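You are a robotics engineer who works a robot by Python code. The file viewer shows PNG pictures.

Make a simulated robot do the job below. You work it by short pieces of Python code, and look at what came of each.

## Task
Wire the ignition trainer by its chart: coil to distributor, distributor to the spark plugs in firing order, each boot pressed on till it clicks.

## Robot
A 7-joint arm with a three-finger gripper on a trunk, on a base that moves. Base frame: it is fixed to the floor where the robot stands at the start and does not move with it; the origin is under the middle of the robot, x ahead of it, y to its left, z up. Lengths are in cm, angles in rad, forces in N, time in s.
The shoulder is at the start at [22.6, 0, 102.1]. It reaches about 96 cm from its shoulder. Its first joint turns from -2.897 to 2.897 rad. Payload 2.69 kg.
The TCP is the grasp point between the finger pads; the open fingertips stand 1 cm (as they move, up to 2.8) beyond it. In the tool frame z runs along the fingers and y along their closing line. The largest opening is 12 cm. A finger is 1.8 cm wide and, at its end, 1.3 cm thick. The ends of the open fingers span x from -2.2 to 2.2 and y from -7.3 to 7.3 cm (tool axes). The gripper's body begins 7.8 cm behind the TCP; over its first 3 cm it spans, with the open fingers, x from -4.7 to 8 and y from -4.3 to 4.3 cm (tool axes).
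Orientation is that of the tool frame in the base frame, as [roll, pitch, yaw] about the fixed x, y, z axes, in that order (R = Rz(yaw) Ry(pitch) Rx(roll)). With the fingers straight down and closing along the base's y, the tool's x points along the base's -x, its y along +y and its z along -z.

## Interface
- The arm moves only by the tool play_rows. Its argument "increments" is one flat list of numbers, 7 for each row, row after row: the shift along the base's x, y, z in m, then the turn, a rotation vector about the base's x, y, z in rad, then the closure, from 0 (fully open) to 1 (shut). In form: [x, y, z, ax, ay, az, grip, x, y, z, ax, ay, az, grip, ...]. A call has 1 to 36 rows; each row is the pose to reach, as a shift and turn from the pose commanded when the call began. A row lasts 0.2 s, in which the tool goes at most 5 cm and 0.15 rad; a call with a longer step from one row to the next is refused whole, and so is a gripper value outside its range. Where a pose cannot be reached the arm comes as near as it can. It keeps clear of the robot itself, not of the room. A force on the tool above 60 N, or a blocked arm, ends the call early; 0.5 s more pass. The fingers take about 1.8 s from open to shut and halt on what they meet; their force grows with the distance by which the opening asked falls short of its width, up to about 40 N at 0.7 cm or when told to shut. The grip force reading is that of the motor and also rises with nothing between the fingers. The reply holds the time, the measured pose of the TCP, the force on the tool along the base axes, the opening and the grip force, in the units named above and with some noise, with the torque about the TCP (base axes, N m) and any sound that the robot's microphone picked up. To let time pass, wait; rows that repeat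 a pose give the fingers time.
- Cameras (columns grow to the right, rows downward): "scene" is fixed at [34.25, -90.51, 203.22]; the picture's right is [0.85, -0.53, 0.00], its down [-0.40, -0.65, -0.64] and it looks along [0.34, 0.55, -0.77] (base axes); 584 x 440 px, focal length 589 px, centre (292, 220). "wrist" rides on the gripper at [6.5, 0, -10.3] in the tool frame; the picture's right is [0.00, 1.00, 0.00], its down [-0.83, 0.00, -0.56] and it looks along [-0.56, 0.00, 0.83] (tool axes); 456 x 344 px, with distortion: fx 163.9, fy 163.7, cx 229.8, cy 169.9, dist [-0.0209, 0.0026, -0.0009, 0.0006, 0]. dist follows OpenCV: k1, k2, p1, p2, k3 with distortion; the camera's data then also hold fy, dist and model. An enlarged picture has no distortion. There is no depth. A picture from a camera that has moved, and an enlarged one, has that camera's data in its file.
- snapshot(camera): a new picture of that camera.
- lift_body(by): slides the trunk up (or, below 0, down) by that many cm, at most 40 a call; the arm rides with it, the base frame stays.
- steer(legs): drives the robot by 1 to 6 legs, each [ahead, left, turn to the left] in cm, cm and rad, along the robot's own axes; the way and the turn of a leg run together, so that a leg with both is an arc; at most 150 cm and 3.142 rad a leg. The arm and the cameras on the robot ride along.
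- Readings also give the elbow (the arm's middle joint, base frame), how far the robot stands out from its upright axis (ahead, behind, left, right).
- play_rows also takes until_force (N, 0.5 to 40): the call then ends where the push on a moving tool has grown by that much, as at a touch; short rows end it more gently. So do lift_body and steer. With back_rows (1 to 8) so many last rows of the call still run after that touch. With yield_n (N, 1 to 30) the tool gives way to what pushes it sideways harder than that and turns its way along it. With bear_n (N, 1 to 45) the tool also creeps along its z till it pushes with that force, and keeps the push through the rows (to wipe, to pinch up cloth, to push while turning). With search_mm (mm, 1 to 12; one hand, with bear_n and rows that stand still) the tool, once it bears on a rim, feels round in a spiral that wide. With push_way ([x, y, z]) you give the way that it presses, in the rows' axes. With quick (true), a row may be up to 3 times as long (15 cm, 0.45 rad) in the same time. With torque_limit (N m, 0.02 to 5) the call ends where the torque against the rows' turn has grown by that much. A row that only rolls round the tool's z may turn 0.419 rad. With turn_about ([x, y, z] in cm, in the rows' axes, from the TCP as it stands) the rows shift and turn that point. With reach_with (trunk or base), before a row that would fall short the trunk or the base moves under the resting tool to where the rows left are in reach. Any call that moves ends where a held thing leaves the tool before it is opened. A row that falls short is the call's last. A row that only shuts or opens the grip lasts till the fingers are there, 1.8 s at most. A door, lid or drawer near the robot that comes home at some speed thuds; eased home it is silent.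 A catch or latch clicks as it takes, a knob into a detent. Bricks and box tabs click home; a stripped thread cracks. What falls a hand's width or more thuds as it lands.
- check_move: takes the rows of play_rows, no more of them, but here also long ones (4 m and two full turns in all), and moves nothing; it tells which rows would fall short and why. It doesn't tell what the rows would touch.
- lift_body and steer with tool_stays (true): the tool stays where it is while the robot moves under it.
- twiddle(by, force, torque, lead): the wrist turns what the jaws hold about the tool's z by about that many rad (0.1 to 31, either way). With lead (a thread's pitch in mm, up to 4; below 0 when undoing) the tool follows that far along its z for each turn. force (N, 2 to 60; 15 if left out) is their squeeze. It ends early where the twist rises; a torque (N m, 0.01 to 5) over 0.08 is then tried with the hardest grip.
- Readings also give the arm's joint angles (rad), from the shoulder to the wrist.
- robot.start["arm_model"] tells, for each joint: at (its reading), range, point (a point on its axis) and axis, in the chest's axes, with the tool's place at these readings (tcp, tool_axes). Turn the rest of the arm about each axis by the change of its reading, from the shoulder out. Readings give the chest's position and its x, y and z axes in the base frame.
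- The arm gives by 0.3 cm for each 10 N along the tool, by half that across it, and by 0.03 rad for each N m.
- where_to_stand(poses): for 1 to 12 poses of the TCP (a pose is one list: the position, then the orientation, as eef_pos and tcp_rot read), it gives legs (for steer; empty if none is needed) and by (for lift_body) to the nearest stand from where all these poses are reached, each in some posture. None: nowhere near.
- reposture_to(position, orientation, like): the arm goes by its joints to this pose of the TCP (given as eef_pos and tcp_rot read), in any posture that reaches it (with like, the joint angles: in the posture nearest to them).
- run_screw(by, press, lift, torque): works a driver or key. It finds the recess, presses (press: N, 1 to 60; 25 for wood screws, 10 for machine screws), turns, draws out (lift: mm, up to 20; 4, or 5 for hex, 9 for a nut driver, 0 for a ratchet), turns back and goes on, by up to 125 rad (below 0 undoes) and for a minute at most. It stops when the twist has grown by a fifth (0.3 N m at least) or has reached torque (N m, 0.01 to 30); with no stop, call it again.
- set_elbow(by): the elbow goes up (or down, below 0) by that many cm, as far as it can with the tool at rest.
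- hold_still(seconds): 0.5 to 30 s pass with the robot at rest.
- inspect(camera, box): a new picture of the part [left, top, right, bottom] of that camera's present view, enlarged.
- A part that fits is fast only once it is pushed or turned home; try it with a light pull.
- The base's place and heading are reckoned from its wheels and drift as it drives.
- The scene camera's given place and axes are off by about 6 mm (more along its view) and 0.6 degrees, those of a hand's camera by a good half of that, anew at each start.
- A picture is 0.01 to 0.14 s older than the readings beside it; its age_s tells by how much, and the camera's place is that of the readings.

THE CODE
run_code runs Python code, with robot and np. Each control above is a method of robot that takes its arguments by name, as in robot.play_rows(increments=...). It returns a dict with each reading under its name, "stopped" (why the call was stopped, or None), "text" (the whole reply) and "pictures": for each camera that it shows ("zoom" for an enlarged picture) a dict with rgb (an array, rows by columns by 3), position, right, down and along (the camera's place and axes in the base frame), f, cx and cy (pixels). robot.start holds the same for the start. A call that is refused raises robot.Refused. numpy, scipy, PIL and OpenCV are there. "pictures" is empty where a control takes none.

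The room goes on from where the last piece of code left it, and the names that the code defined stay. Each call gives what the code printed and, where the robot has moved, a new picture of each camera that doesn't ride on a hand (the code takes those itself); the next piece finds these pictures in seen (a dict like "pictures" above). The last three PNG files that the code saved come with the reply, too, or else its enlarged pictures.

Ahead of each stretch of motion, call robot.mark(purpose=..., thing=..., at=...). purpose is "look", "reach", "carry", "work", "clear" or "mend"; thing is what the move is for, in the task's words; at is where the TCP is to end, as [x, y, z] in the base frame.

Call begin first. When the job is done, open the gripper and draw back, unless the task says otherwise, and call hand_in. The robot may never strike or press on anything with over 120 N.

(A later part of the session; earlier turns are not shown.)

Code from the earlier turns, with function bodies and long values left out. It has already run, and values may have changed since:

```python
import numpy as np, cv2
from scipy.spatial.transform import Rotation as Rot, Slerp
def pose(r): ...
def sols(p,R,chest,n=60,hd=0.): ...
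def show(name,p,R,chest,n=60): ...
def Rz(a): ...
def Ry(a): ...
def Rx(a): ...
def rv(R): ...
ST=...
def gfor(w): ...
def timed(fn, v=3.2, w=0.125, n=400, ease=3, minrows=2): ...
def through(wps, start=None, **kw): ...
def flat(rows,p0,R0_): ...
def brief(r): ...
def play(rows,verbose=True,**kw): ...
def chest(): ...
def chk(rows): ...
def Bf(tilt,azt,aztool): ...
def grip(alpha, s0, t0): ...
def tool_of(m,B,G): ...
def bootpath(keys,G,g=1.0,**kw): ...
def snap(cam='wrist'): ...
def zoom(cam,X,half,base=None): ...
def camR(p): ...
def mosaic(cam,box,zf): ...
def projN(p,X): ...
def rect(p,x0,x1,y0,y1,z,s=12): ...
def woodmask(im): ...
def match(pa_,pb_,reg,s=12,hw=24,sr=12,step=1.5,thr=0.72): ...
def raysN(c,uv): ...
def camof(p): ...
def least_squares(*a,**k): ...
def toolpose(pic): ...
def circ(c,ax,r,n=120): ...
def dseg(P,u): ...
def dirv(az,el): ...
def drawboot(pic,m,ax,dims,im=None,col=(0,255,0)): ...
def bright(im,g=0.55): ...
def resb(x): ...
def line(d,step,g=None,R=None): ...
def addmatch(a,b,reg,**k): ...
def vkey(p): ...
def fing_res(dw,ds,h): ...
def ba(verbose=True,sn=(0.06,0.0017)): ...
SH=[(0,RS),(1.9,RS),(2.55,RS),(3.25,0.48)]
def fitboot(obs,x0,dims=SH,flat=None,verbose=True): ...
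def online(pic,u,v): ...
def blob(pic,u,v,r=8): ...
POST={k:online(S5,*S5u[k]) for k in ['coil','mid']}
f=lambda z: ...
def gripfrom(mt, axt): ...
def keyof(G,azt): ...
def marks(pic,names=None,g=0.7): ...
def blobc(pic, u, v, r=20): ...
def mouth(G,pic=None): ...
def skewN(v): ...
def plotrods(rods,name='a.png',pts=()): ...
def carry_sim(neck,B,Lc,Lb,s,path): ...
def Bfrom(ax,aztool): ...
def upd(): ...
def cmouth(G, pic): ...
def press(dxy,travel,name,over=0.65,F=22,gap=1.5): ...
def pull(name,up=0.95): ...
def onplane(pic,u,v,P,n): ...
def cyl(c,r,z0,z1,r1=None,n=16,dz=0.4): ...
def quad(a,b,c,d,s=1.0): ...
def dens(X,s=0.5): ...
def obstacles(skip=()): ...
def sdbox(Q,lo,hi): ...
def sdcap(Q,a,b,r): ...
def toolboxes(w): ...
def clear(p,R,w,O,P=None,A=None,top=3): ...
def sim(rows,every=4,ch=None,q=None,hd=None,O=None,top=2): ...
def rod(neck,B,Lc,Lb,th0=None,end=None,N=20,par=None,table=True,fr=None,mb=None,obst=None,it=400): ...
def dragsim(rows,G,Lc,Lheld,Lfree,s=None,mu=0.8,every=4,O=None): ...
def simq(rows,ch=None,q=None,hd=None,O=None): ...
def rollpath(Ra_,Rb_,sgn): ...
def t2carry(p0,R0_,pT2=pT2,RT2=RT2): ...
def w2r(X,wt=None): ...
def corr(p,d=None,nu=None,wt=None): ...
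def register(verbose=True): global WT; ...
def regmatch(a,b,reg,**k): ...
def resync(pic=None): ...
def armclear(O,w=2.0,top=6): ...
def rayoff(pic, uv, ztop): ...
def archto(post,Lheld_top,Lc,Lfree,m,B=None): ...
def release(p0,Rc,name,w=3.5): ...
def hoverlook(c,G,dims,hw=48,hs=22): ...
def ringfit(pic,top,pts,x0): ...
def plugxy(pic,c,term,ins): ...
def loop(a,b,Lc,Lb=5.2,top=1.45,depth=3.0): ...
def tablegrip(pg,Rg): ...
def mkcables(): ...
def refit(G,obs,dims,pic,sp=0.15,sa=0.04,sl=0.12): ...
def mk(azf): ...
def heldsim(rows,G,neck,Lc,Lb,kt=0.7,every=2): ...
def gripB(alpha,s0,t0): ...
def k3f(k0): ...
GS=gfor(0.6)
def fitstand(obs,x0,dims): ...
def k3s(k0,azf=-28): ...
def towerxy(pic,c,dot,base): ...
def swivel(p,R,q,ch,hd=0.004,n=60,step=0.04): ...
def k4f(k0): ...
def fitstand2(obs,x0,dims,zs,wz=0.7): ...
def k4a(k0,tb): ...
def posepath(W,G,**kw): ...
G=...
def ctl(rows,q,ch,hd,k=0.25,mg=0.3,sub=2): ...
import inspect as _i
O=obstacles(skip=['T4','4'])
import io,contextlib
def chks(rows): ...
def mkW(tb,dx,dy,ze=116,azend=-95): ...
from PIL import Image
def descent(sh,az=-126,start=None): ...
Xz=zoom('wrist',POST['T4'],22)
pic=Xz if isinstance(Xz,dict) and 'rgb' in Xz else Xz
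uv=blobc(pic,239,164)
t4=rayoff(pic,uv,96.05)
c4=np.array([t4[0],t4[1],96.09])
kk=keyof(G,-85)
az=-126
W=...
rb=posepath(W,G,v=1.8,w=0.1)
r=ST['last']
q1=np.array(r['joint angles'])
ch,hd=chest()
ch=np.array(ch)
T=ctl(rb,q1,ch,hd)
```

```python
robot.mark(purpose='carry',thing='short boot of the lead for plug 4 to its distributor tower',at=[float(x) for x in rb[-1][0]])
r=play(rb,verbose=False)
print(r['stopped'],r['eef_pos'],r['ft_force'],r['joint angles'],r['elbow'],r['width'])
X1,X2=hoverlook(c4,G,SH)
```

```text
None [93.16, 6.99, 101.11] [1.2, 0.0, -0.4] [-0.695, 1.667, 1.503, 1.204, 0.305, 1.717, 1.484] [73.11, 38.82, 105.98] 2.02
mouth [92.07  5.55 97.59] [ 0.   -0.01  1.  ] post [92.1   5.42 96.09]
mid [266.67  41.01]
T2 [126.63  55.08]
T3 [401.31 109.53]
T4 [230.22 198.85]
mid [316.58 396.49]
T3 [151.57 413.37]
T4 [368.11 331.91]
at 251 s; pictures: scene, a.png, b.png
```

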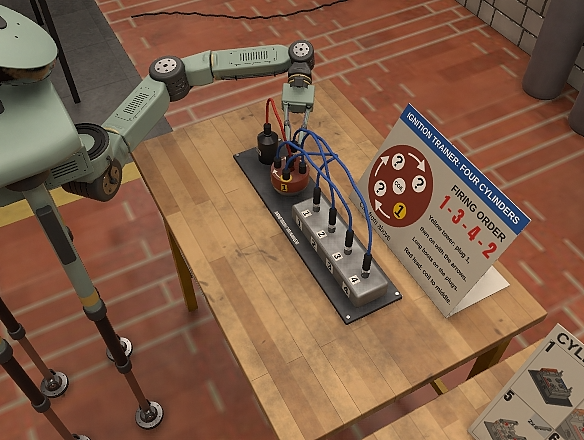

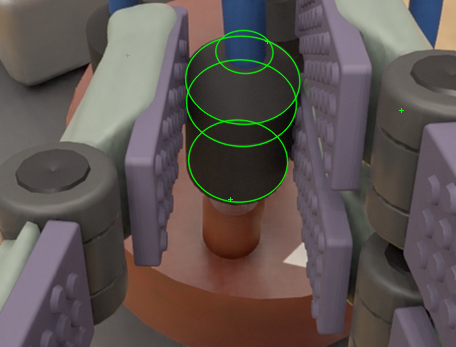

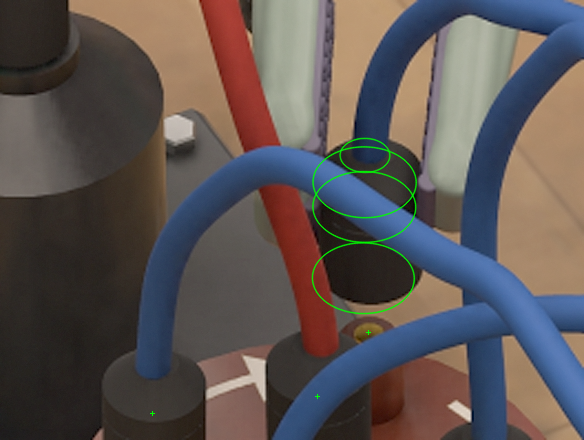

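```python
X3=zoom('wrist',c4+[0,0,-0.3],20)
im=bright(X3['rgb']) if callable(bright) else X3['rgb']
def proj(pic,X):
    d=np.array(X,float)-np.array(pic['position']); 
    return np.array([pic['cx']+pic['f']*d@pic['right']/(d@pic['along']),pic['cy']+pic['f']*d@pic['down']/(d@pic['along'])])
from PIL import ImageDraw
S=2.5
I=Image.fromarray(np.asarray(im).astype(np.uint8)).resize((int(X3['rgb'].shape[1]*S),int(X3['rgb'].shape[0]*S)),Image.LANCZOS)
I.save('b.png')
D=ImageDraw.Draw(I)
def circ(c,rad,col,ax=np.array([0,0,1.])):
    e1=np.cross(ax,[1,0,0]);e1/=np.linalg.norm(e1);e2=np.cross(ax,e1)
    P=[tuple((proj(X3,c+rad*(np.cos(t)*e1+np.sin(t)*e2))+0.5)*S) for t in np.linspace(0,2*np.pi,60)]
    D.line(P,fill=col,width=1)
m,a=mouth(G,X3); print(np.round(m,2),np.round(a,3),SH)
circ(m,1.0,(0,255,0),a)
circ(c4+[0,0,-0.06],0.55,(255,255,0)); circ(c4+[0,0,-0.06],0.3,(255,255,0)); circ(np.array([c4[0],c4[1],94.0]),0.7,(0,255,255))
I.save('a.png')
```

```text
[92.07  5.55 97.6 ] [ 0.01 -0.01  1.  ] [(0, 1.0), (1.9, 1.0), (2.55, 1.0), (3.25, 0.48)]
at 251 s; pictures: b.png, a.png
```

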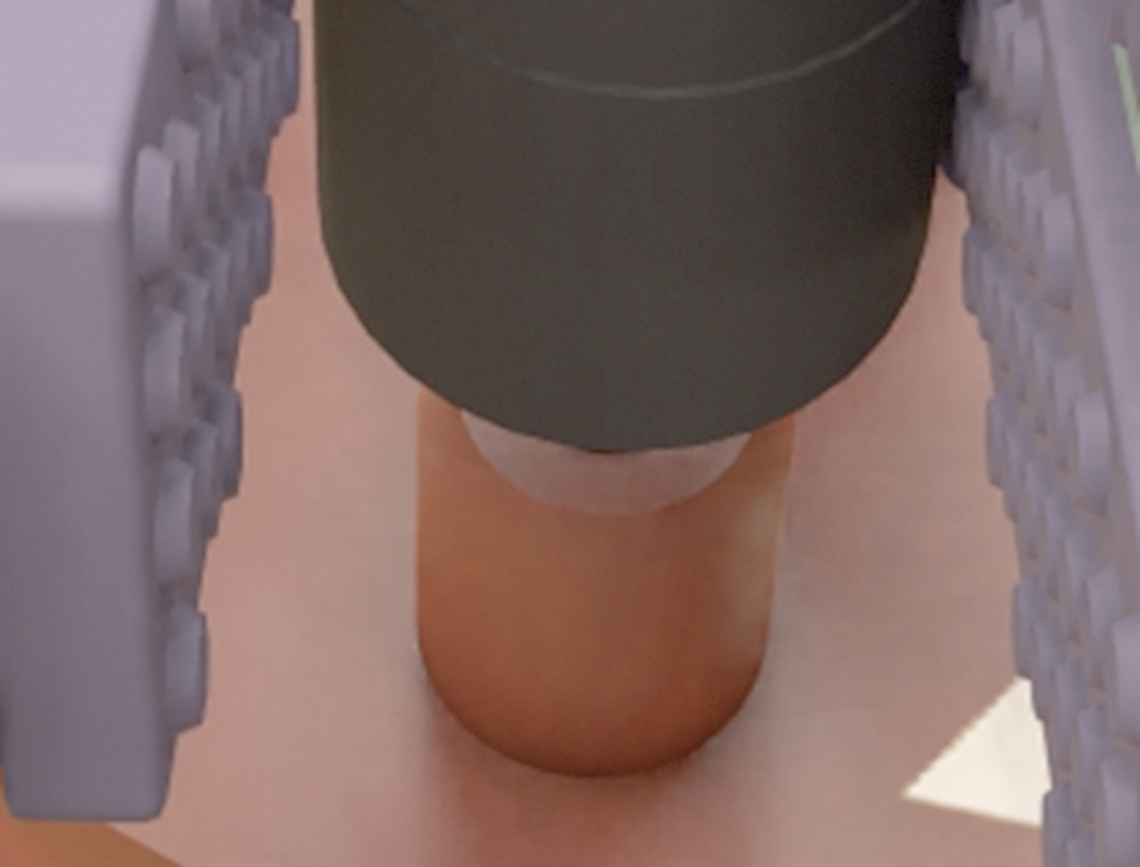

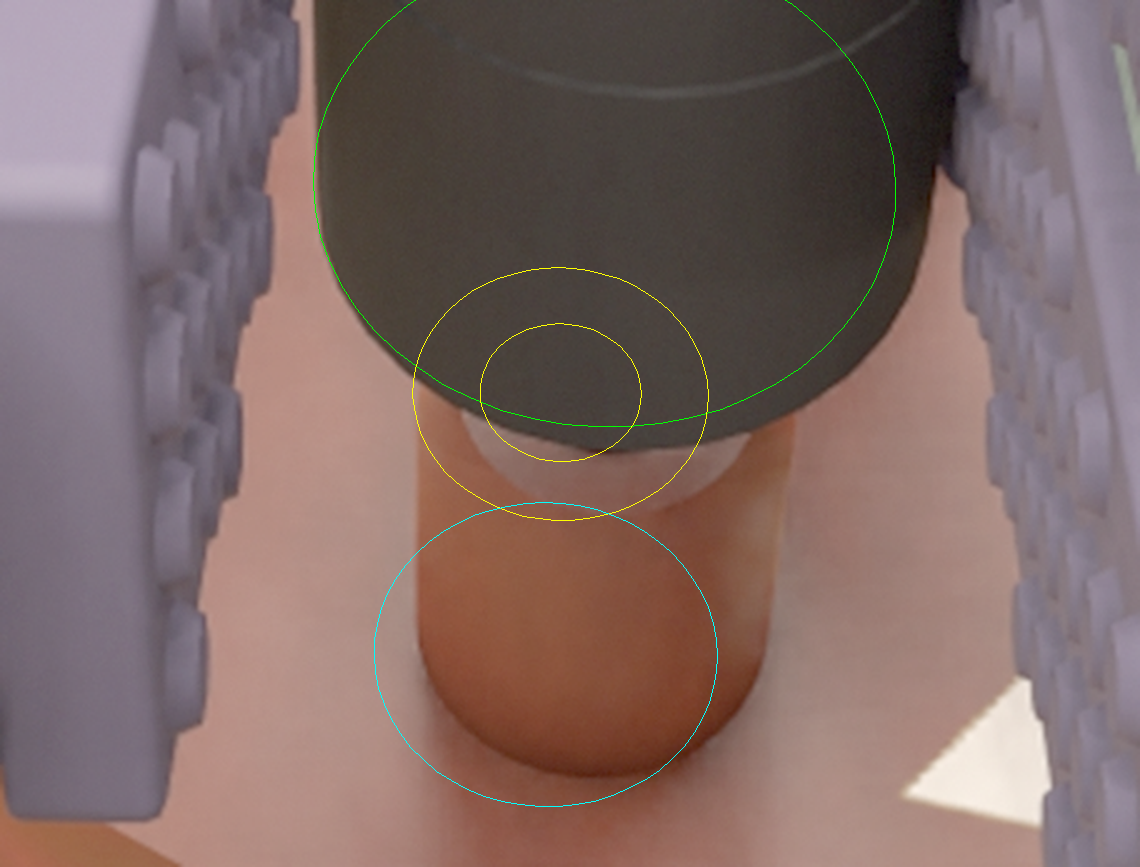

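```python
print(towerxy(X3,c4,None,(600/2.5-0.5,776/2.5-0.5)))
```

```text
tower by rings [array([91.96,  5.5 ])]
[91.96  5.5 ]
at 251 s; pictures: none, as the robot has not moved
```

```python
r=press([-0.12,-0.12],3.42,'short boot of the lead for plug 4 onto its distributor tower',over=0.65,gap=1.5)
m,a=mouth(G); print(np.round(m,2),np.round(a,2))
```

```text
clock: 254.9
eef_pos: [93.08, 6.77, 97.67]
tcp_rot: [3.069, -1.207, -2.118]
ft_force: [1.7, -1.4, 17.2]
moment: [-0.24, 0.2, 0.0]
width: 2.02
finger_force: 40.1
joint angles: [-0.703, 1.614, 1.536, 1.225, 0.332, 1.688, 1.536]
elbow: [73.04, 39.43, 104.27]
joints allow a turn about the tool's z of: [1.745, -5.061]
trunk travel left (down, up): [-60.2, 1.1]
robot x, y, heading: [20.73, 18.59, 0.005]
stands out: [90.8, 30.6, 30.6, 30.6]
chest position: [33.36, 18.63, 102.43]
chest axes: [[1.0, 0.0068, 0.0012], [-0.0068, 1.0, -0.0002], [-0.0012, 0.0002, 1.0]]
heard: snap
off [-0.   -0.01  0.75] ang 0.017
[91.86  5.37 94.31] [0.01 0.01 1.  ]
at 255 s; pictures: scene
```

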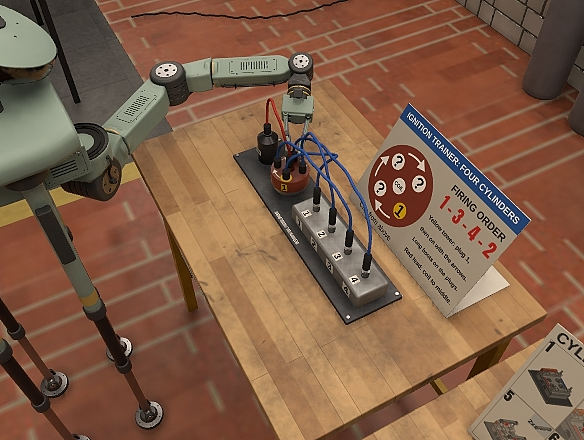

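```python
nm4='short boot of the lead for plug 4'
r=pull(nm4,1.0)
m,a=mouth(G); print(np.round(m,2),np.round(a,2))
```

```text
clock: 256.0
eef_pos: [92.87, 6.6, 97.75]
tcp_rot: [3.048, -1.187, -2.1]
ft_force: [-0.6, 0.1, -9.7]
mean force: [-0.91, -0.45, -8.35]
 []
off [-0.21 -0.18 -0.17]
[91.82  5.46 94.09] [ 0.   -0.01  1.  ]
at 256 s; pictures: scene
```

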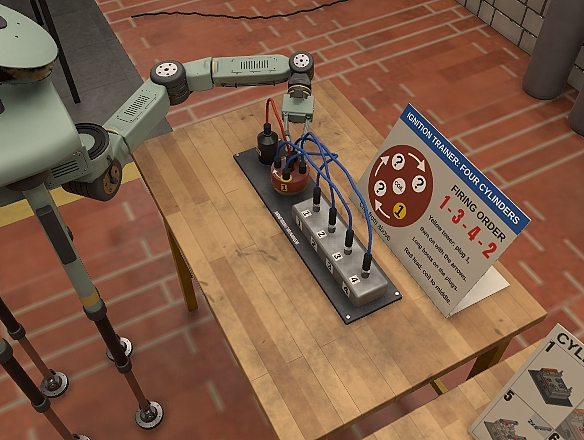

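```python
pN=ST['p']+[-0.05,-0.05,-0.3]; Rc=ST['R'].copy()
zt=Rc[:,2]
wps=[(pN-4.5*zt,Rc,gfor(3.3)),(pN-8*zt+[0,1,3.5],Rc,gfor(4.5)),(pN-10*zt+[-2,6,11],Rc,0.3),(pN+[-4,20,21],Rc,0.0)]
print([np.round(w[0],1) for w in wps])
```

```text
[array([95.5, 10.1, 99.3]), array([ 97.4,  13.7, 104.1]), array([ 96.5,  20.2, 112.3]), array([ 89. ,  26.7, 118.6])]
at 256 s; pictures: none, as the robot has not moved
```

```python
wps=[(pN-4.5*zt,Rc,gfor(3.3)),(pN-7*zt+[0,1.5,4],Rc,gfor(4.0)),(pN+[1,14,14],Rc,0.35),(pN+[-6,22,22],Rc,0.0)]
rc=through(wps,start=(pN,Rc,gfor(3.3)),v=2.6)
print(len(rc),[np.round(x[2],2) for x in rc])
simq(rc,O=O); simq(rc[4:],O=O)
r=ST['last']; T=ctl(rc,np.array(r['joint angles']),np.array(chest()[0]),chest()[1]); print(T[:,10].min(),np.round(T[-1,:10],2),T[:,9].min())
print(chks([(pN,Rc,GS)]+rc))
```

```text
17 [np.float64(0.73), np.float64(0.73), np.float64(0.73), np.float64(0.71), np.float64(0.69), np.float64(0.65), np.float64(0.59), np.float64(0.52), np.float64(0.44), np.float64(0.37), np.float64(0.3), np.float64(0.23), np.float64(0.17), np.float64(0.11), np.float64(0.06), np.float64(0.01), np.float64(0.0)]
 n 17 fail [7, 8, 9, 10, 11, 12, 13, 14, 15, 16] 
  first [-0.7   1.62  1.53  1.21  0.34  1.7   1.53] 
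  last  [ 2.26 -1.15 -2.57  1.5   0.51  2.01  0.73] elbow [66. 44. 90.] 
  min   [-1.1  -1.15 -2.57  0.84 -0.55  1.7   0.73] 
  max   [2.39 2.16 2.57 1.5  0.69 2.01 2.02] max step 3.49
  clear ['-2.5 elbow/table@12', '0.4 f2b/cap@0', '1.3 f2a/T3@0', '1.3 f2a/mid@0', '1.5 f2a/cable_3@0', '2.4 f2a/cable_red@6', '2.4 f2b/cable_red@6']
 n 13 fail [3, 4, 5, 6, 7, 8, 9, 10, 11, 12] 
  first [-0.63  1.69  1.5   0.91  0.31  1.94  1.54] 
  last  [ 2.26 -1.15 -2.57  1.5   0.51  2.01  0.73] elbow [66. 44. 90.] 
  min   [-1.   -1.15 -2.57  0.84 -0.46  1.94  0.73] 
  max   [2.39 2.16 2.32 1.5  0.69 2.01 1.98] max step 4.27
  clear ['-2.5 elbow/table@8', '2.4 f2a/cable_red@2', '2.4 f2b/cable_red@2', '3.3 f2b/coil@0', '4.3 k2/coil@0', '5.6 k2/cable_red@2', '7.4 f1/cable_red@4']
0.0 [ 2.26 -1.15 -2.57  1.5   0.51  2.01  0.73 66.44 43.92 90.48] 90.47790625254561
would fall short: row 9, 10, 11, 12, 13, 14, 15, 16, 17, 18 (row 9: joint 6 at its end (1 is at the shoulder); short by 1.6 cm and 0.0 rad; no clear p
at 256 s; pictures: scene
```

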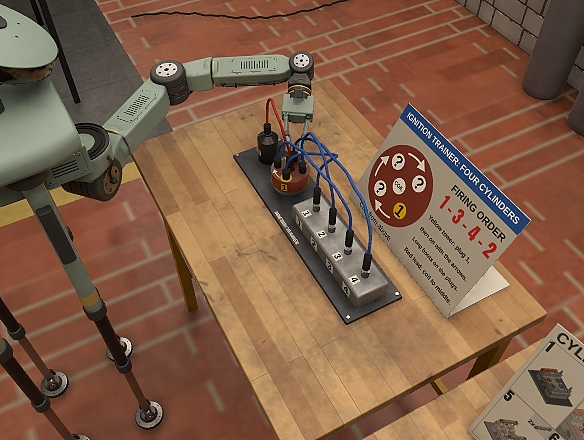

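```python
O2=O
qn=np.array(ST['last']['joint angles'])
def tryret(wps):
    rc=through(wps,start=(pN,Rc,gfor(3.3)),v=2.6)
    T=ctl(rc,qn,np.array(chest()[0]),chest()[1])
    print(len(rc),'ok',T[:,10].min(),'J6max %.2f'%T[:,5].max(),'J4min %.2f'%T[:,3].min(),np.round(T[-1,:10],2),'elb %.1f'%T[:,9].min())
    b=io.StringIO()
    with contextlib.redirect_stdout(b): simq(rc[2:],O=O2)
    print(b.getvalue().strip().split('\n')[-1]); print(chks([(pN,Rc,GS)]+rc))
    return rc
def Y(d): return Rot.from_rotvec([0,0,np.radians(d)]).as_matrix()@Rc
rc1=tryret([(pN-4*zt,Rc,gfor(3.3)),(pN-5.5*zt+[1,0.5,6],Y(10),gfor(3.8)),(pN+[5,8,17],Y(30),0.45),(pN+[0,17,25],Y(50),0.0)])
rc2=tryret([(pN-4*zt,Rc,gfor(3.3)),(pN-5.5*zt+[1.5,0.5,6],Y(14),gfor(3.8)),(pN+[5,9,17],Y(38),0.45),(pN+[-3,20,25],Y(65),0.0)])
```

```text
16 ok 1.0 J6max 1.82 J4min 1.05 [ -1.32   1.96   1.23   1.43   0.19   1.29   0.99  54.8   49.71 117.13] elb 104.4
  clear ['3.2 f2b/cap@0', '3.3 k2/coil@0', '3.5 k2/coilbody@0', '3.6 f2b/coilbody@0', '4.6 k2/cable_red@2', '5.1 f2b/cable_red@2', '5.1 f2b/coil@2']
every row is in reach
18 ok 1.0 J6max 1.81 J4min 1.05 [ -1.57   1.97   1.15   1.67   0.24   1.07   0.85  46.38  51.35 117.66] elb 104.4
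  clear ['3.1 f2b/cap@0', '3.3 k2/coil@0', '3.4 k2/coilbody@0', '3.5 f2b/coilbody@0', '4.9 k2/cable_red@2', '5.2 f2b/coil@2', '5.3 f2b/cable_red@6']
every row is in reach
at 256 s; pictures: scene
```

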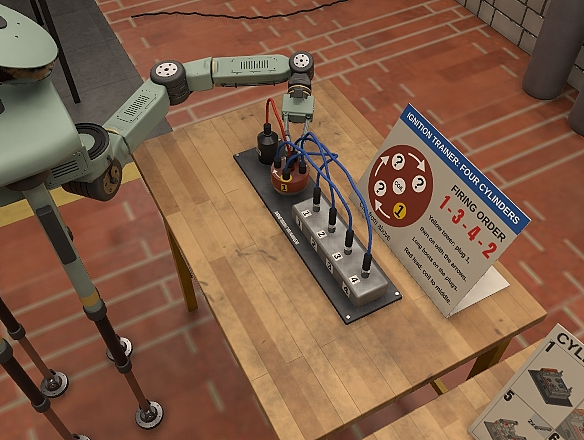

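```python
r=release(pN,Rc,nm4,3.3)
print(r['stopped'],r['width'],r['ft_force'],[l for l in r['text'].split('\n') if 'heard' in l])
if r['stopped'] is None and r['width']>2.8:
    robot.mark(purpose='clear',thing=nm4,at=[round(float(v),1) for v in rc1[-1][0]])
    r=play(rc1,verbose=False)
    print(r['stopped'],r['eef_pos'],r['width'],r['ft_force'],r['elbow'],[l for l in r['text'].split('\n') if 'heard' in l])
z=robot.inspect(camera='scene',box=[225,90,415,290])
w=robot.snapshot(camera='wrist')
Image.fromarray(z['pictures']['zoom']['rgb']).resize((1168,880),Image.LANCZOS).save('a.png')
Image.fromarray(w['pictures']['wrist']['rgb']).resize((912,688),Image.LANCZOS).save('b.png')
```

```text
None 3.3 [-0.3, -0.4, -0.2] []
None [92.95, 23.68, 122.68] 12.0 [0.0, -0.2, 0.8] [55.29, 49.95, 115.99] []
at 260 s; pictures: scene, a.png, b.png
```

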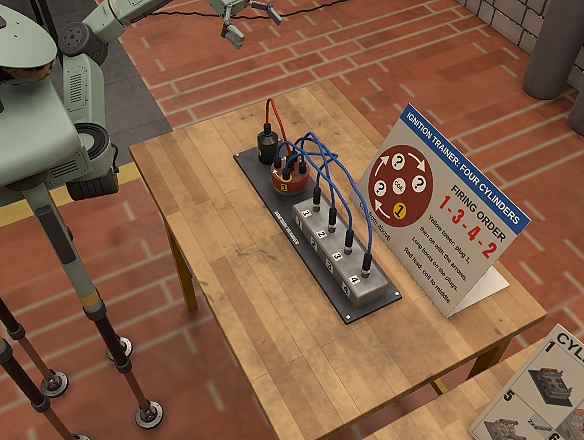

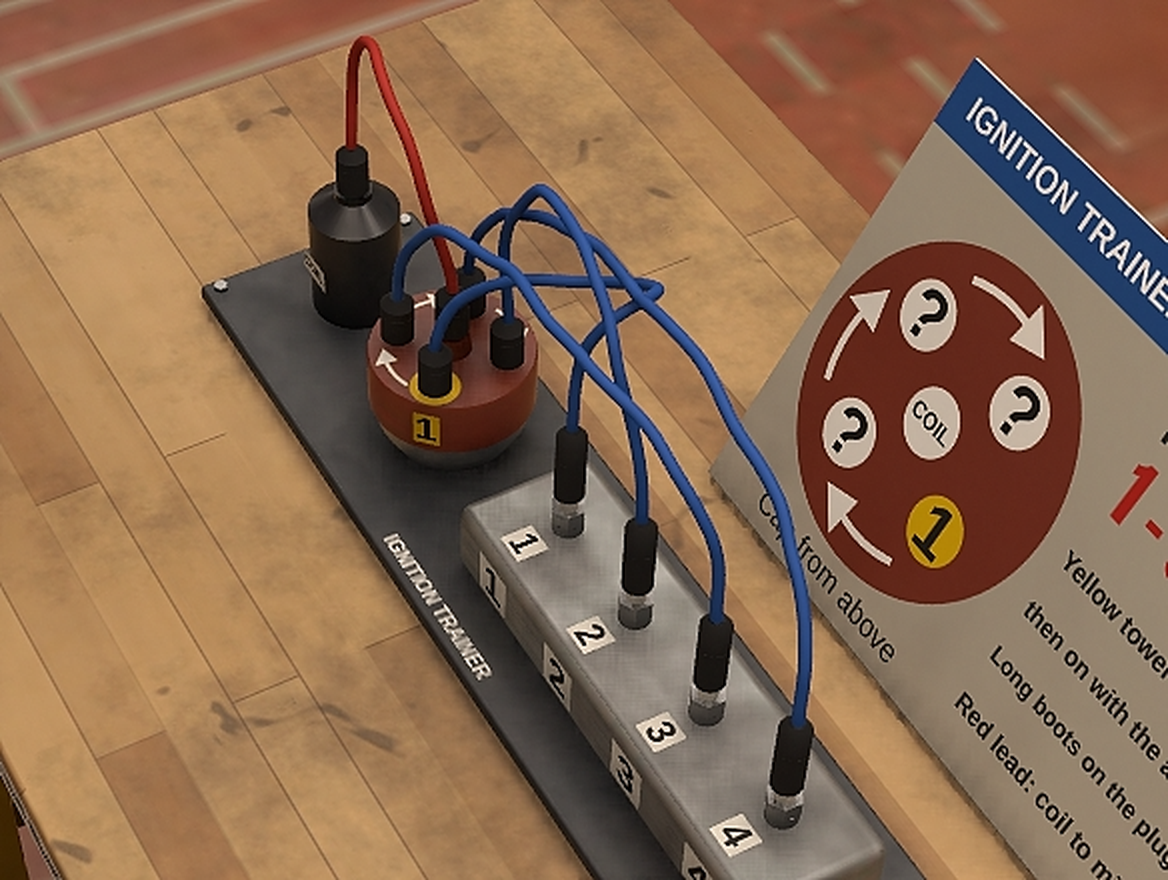

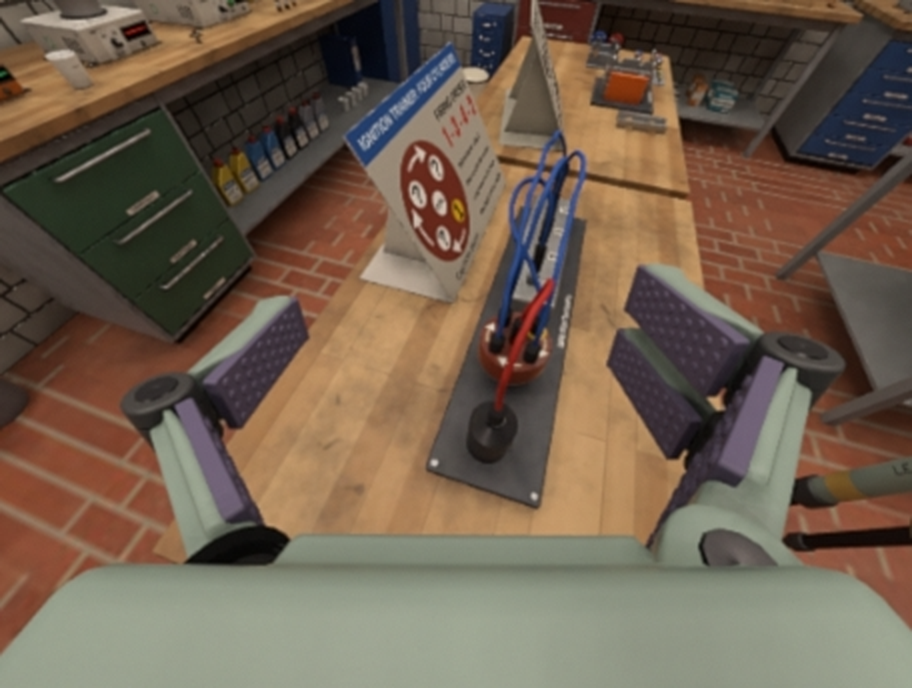

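```python
a_=zoom('scene',POST['mid']+[0,1,-1.5],24); b_=zoom('wrist',POST['mid']+[0,0,-1.5],22)
c_1=zoom('scene',(POST['P1']+POST['P2'])/2,28); c_2=zoom('scene',(POST['P3']+POST['P4'])/2,30); d_=zoom('scene',POST['coil'],20)
def up_(p,s): return Image.fromarray(np.asarray(bright(p['rgb'])).astype(np.uint8)).resize(s,Image.LANCZOS)
up_(a_,(1022,770)).save('a.png'); up_(b_,(912,694)).save('b.png')
I=Image.new('RGB',(1500,377))
for i,p in enumerate((d_,c_1,c_2)): I.paste(up_(p,(500,377)),(500*i,0))
I.save('c.png')
```

```text
at 260 s; pictures: a.png, b.png, c.png
```

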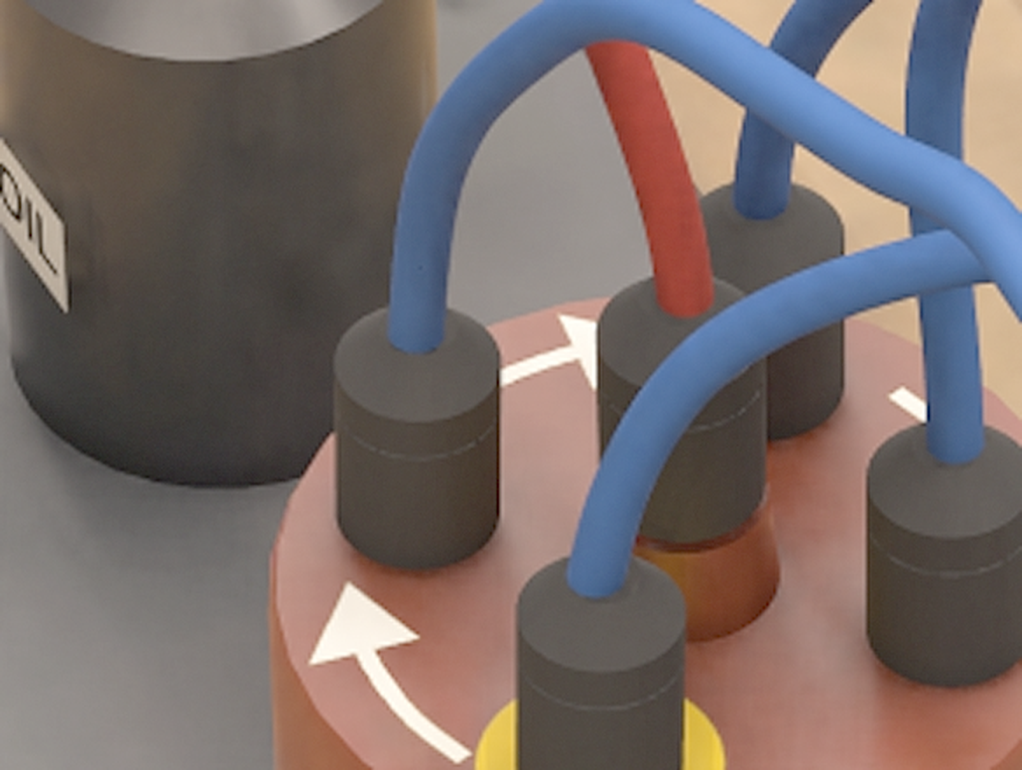

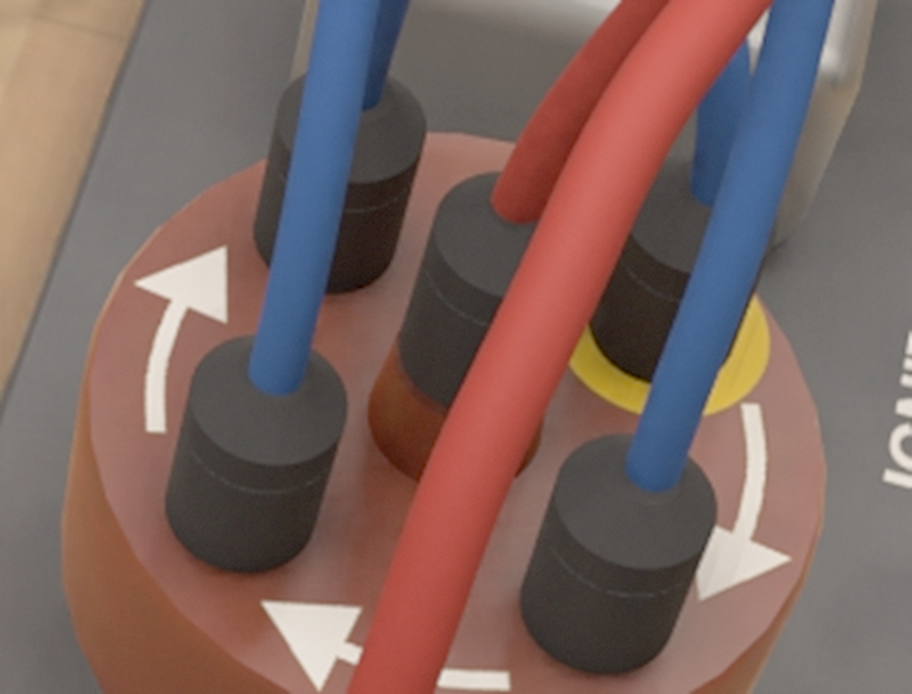

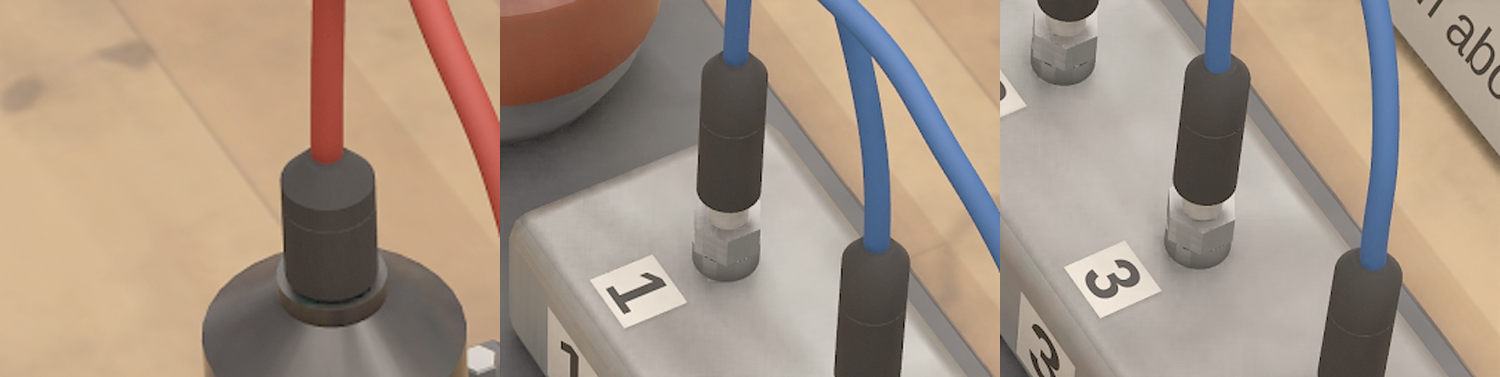

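Request:
hand_in()

```text
Handed in.
```

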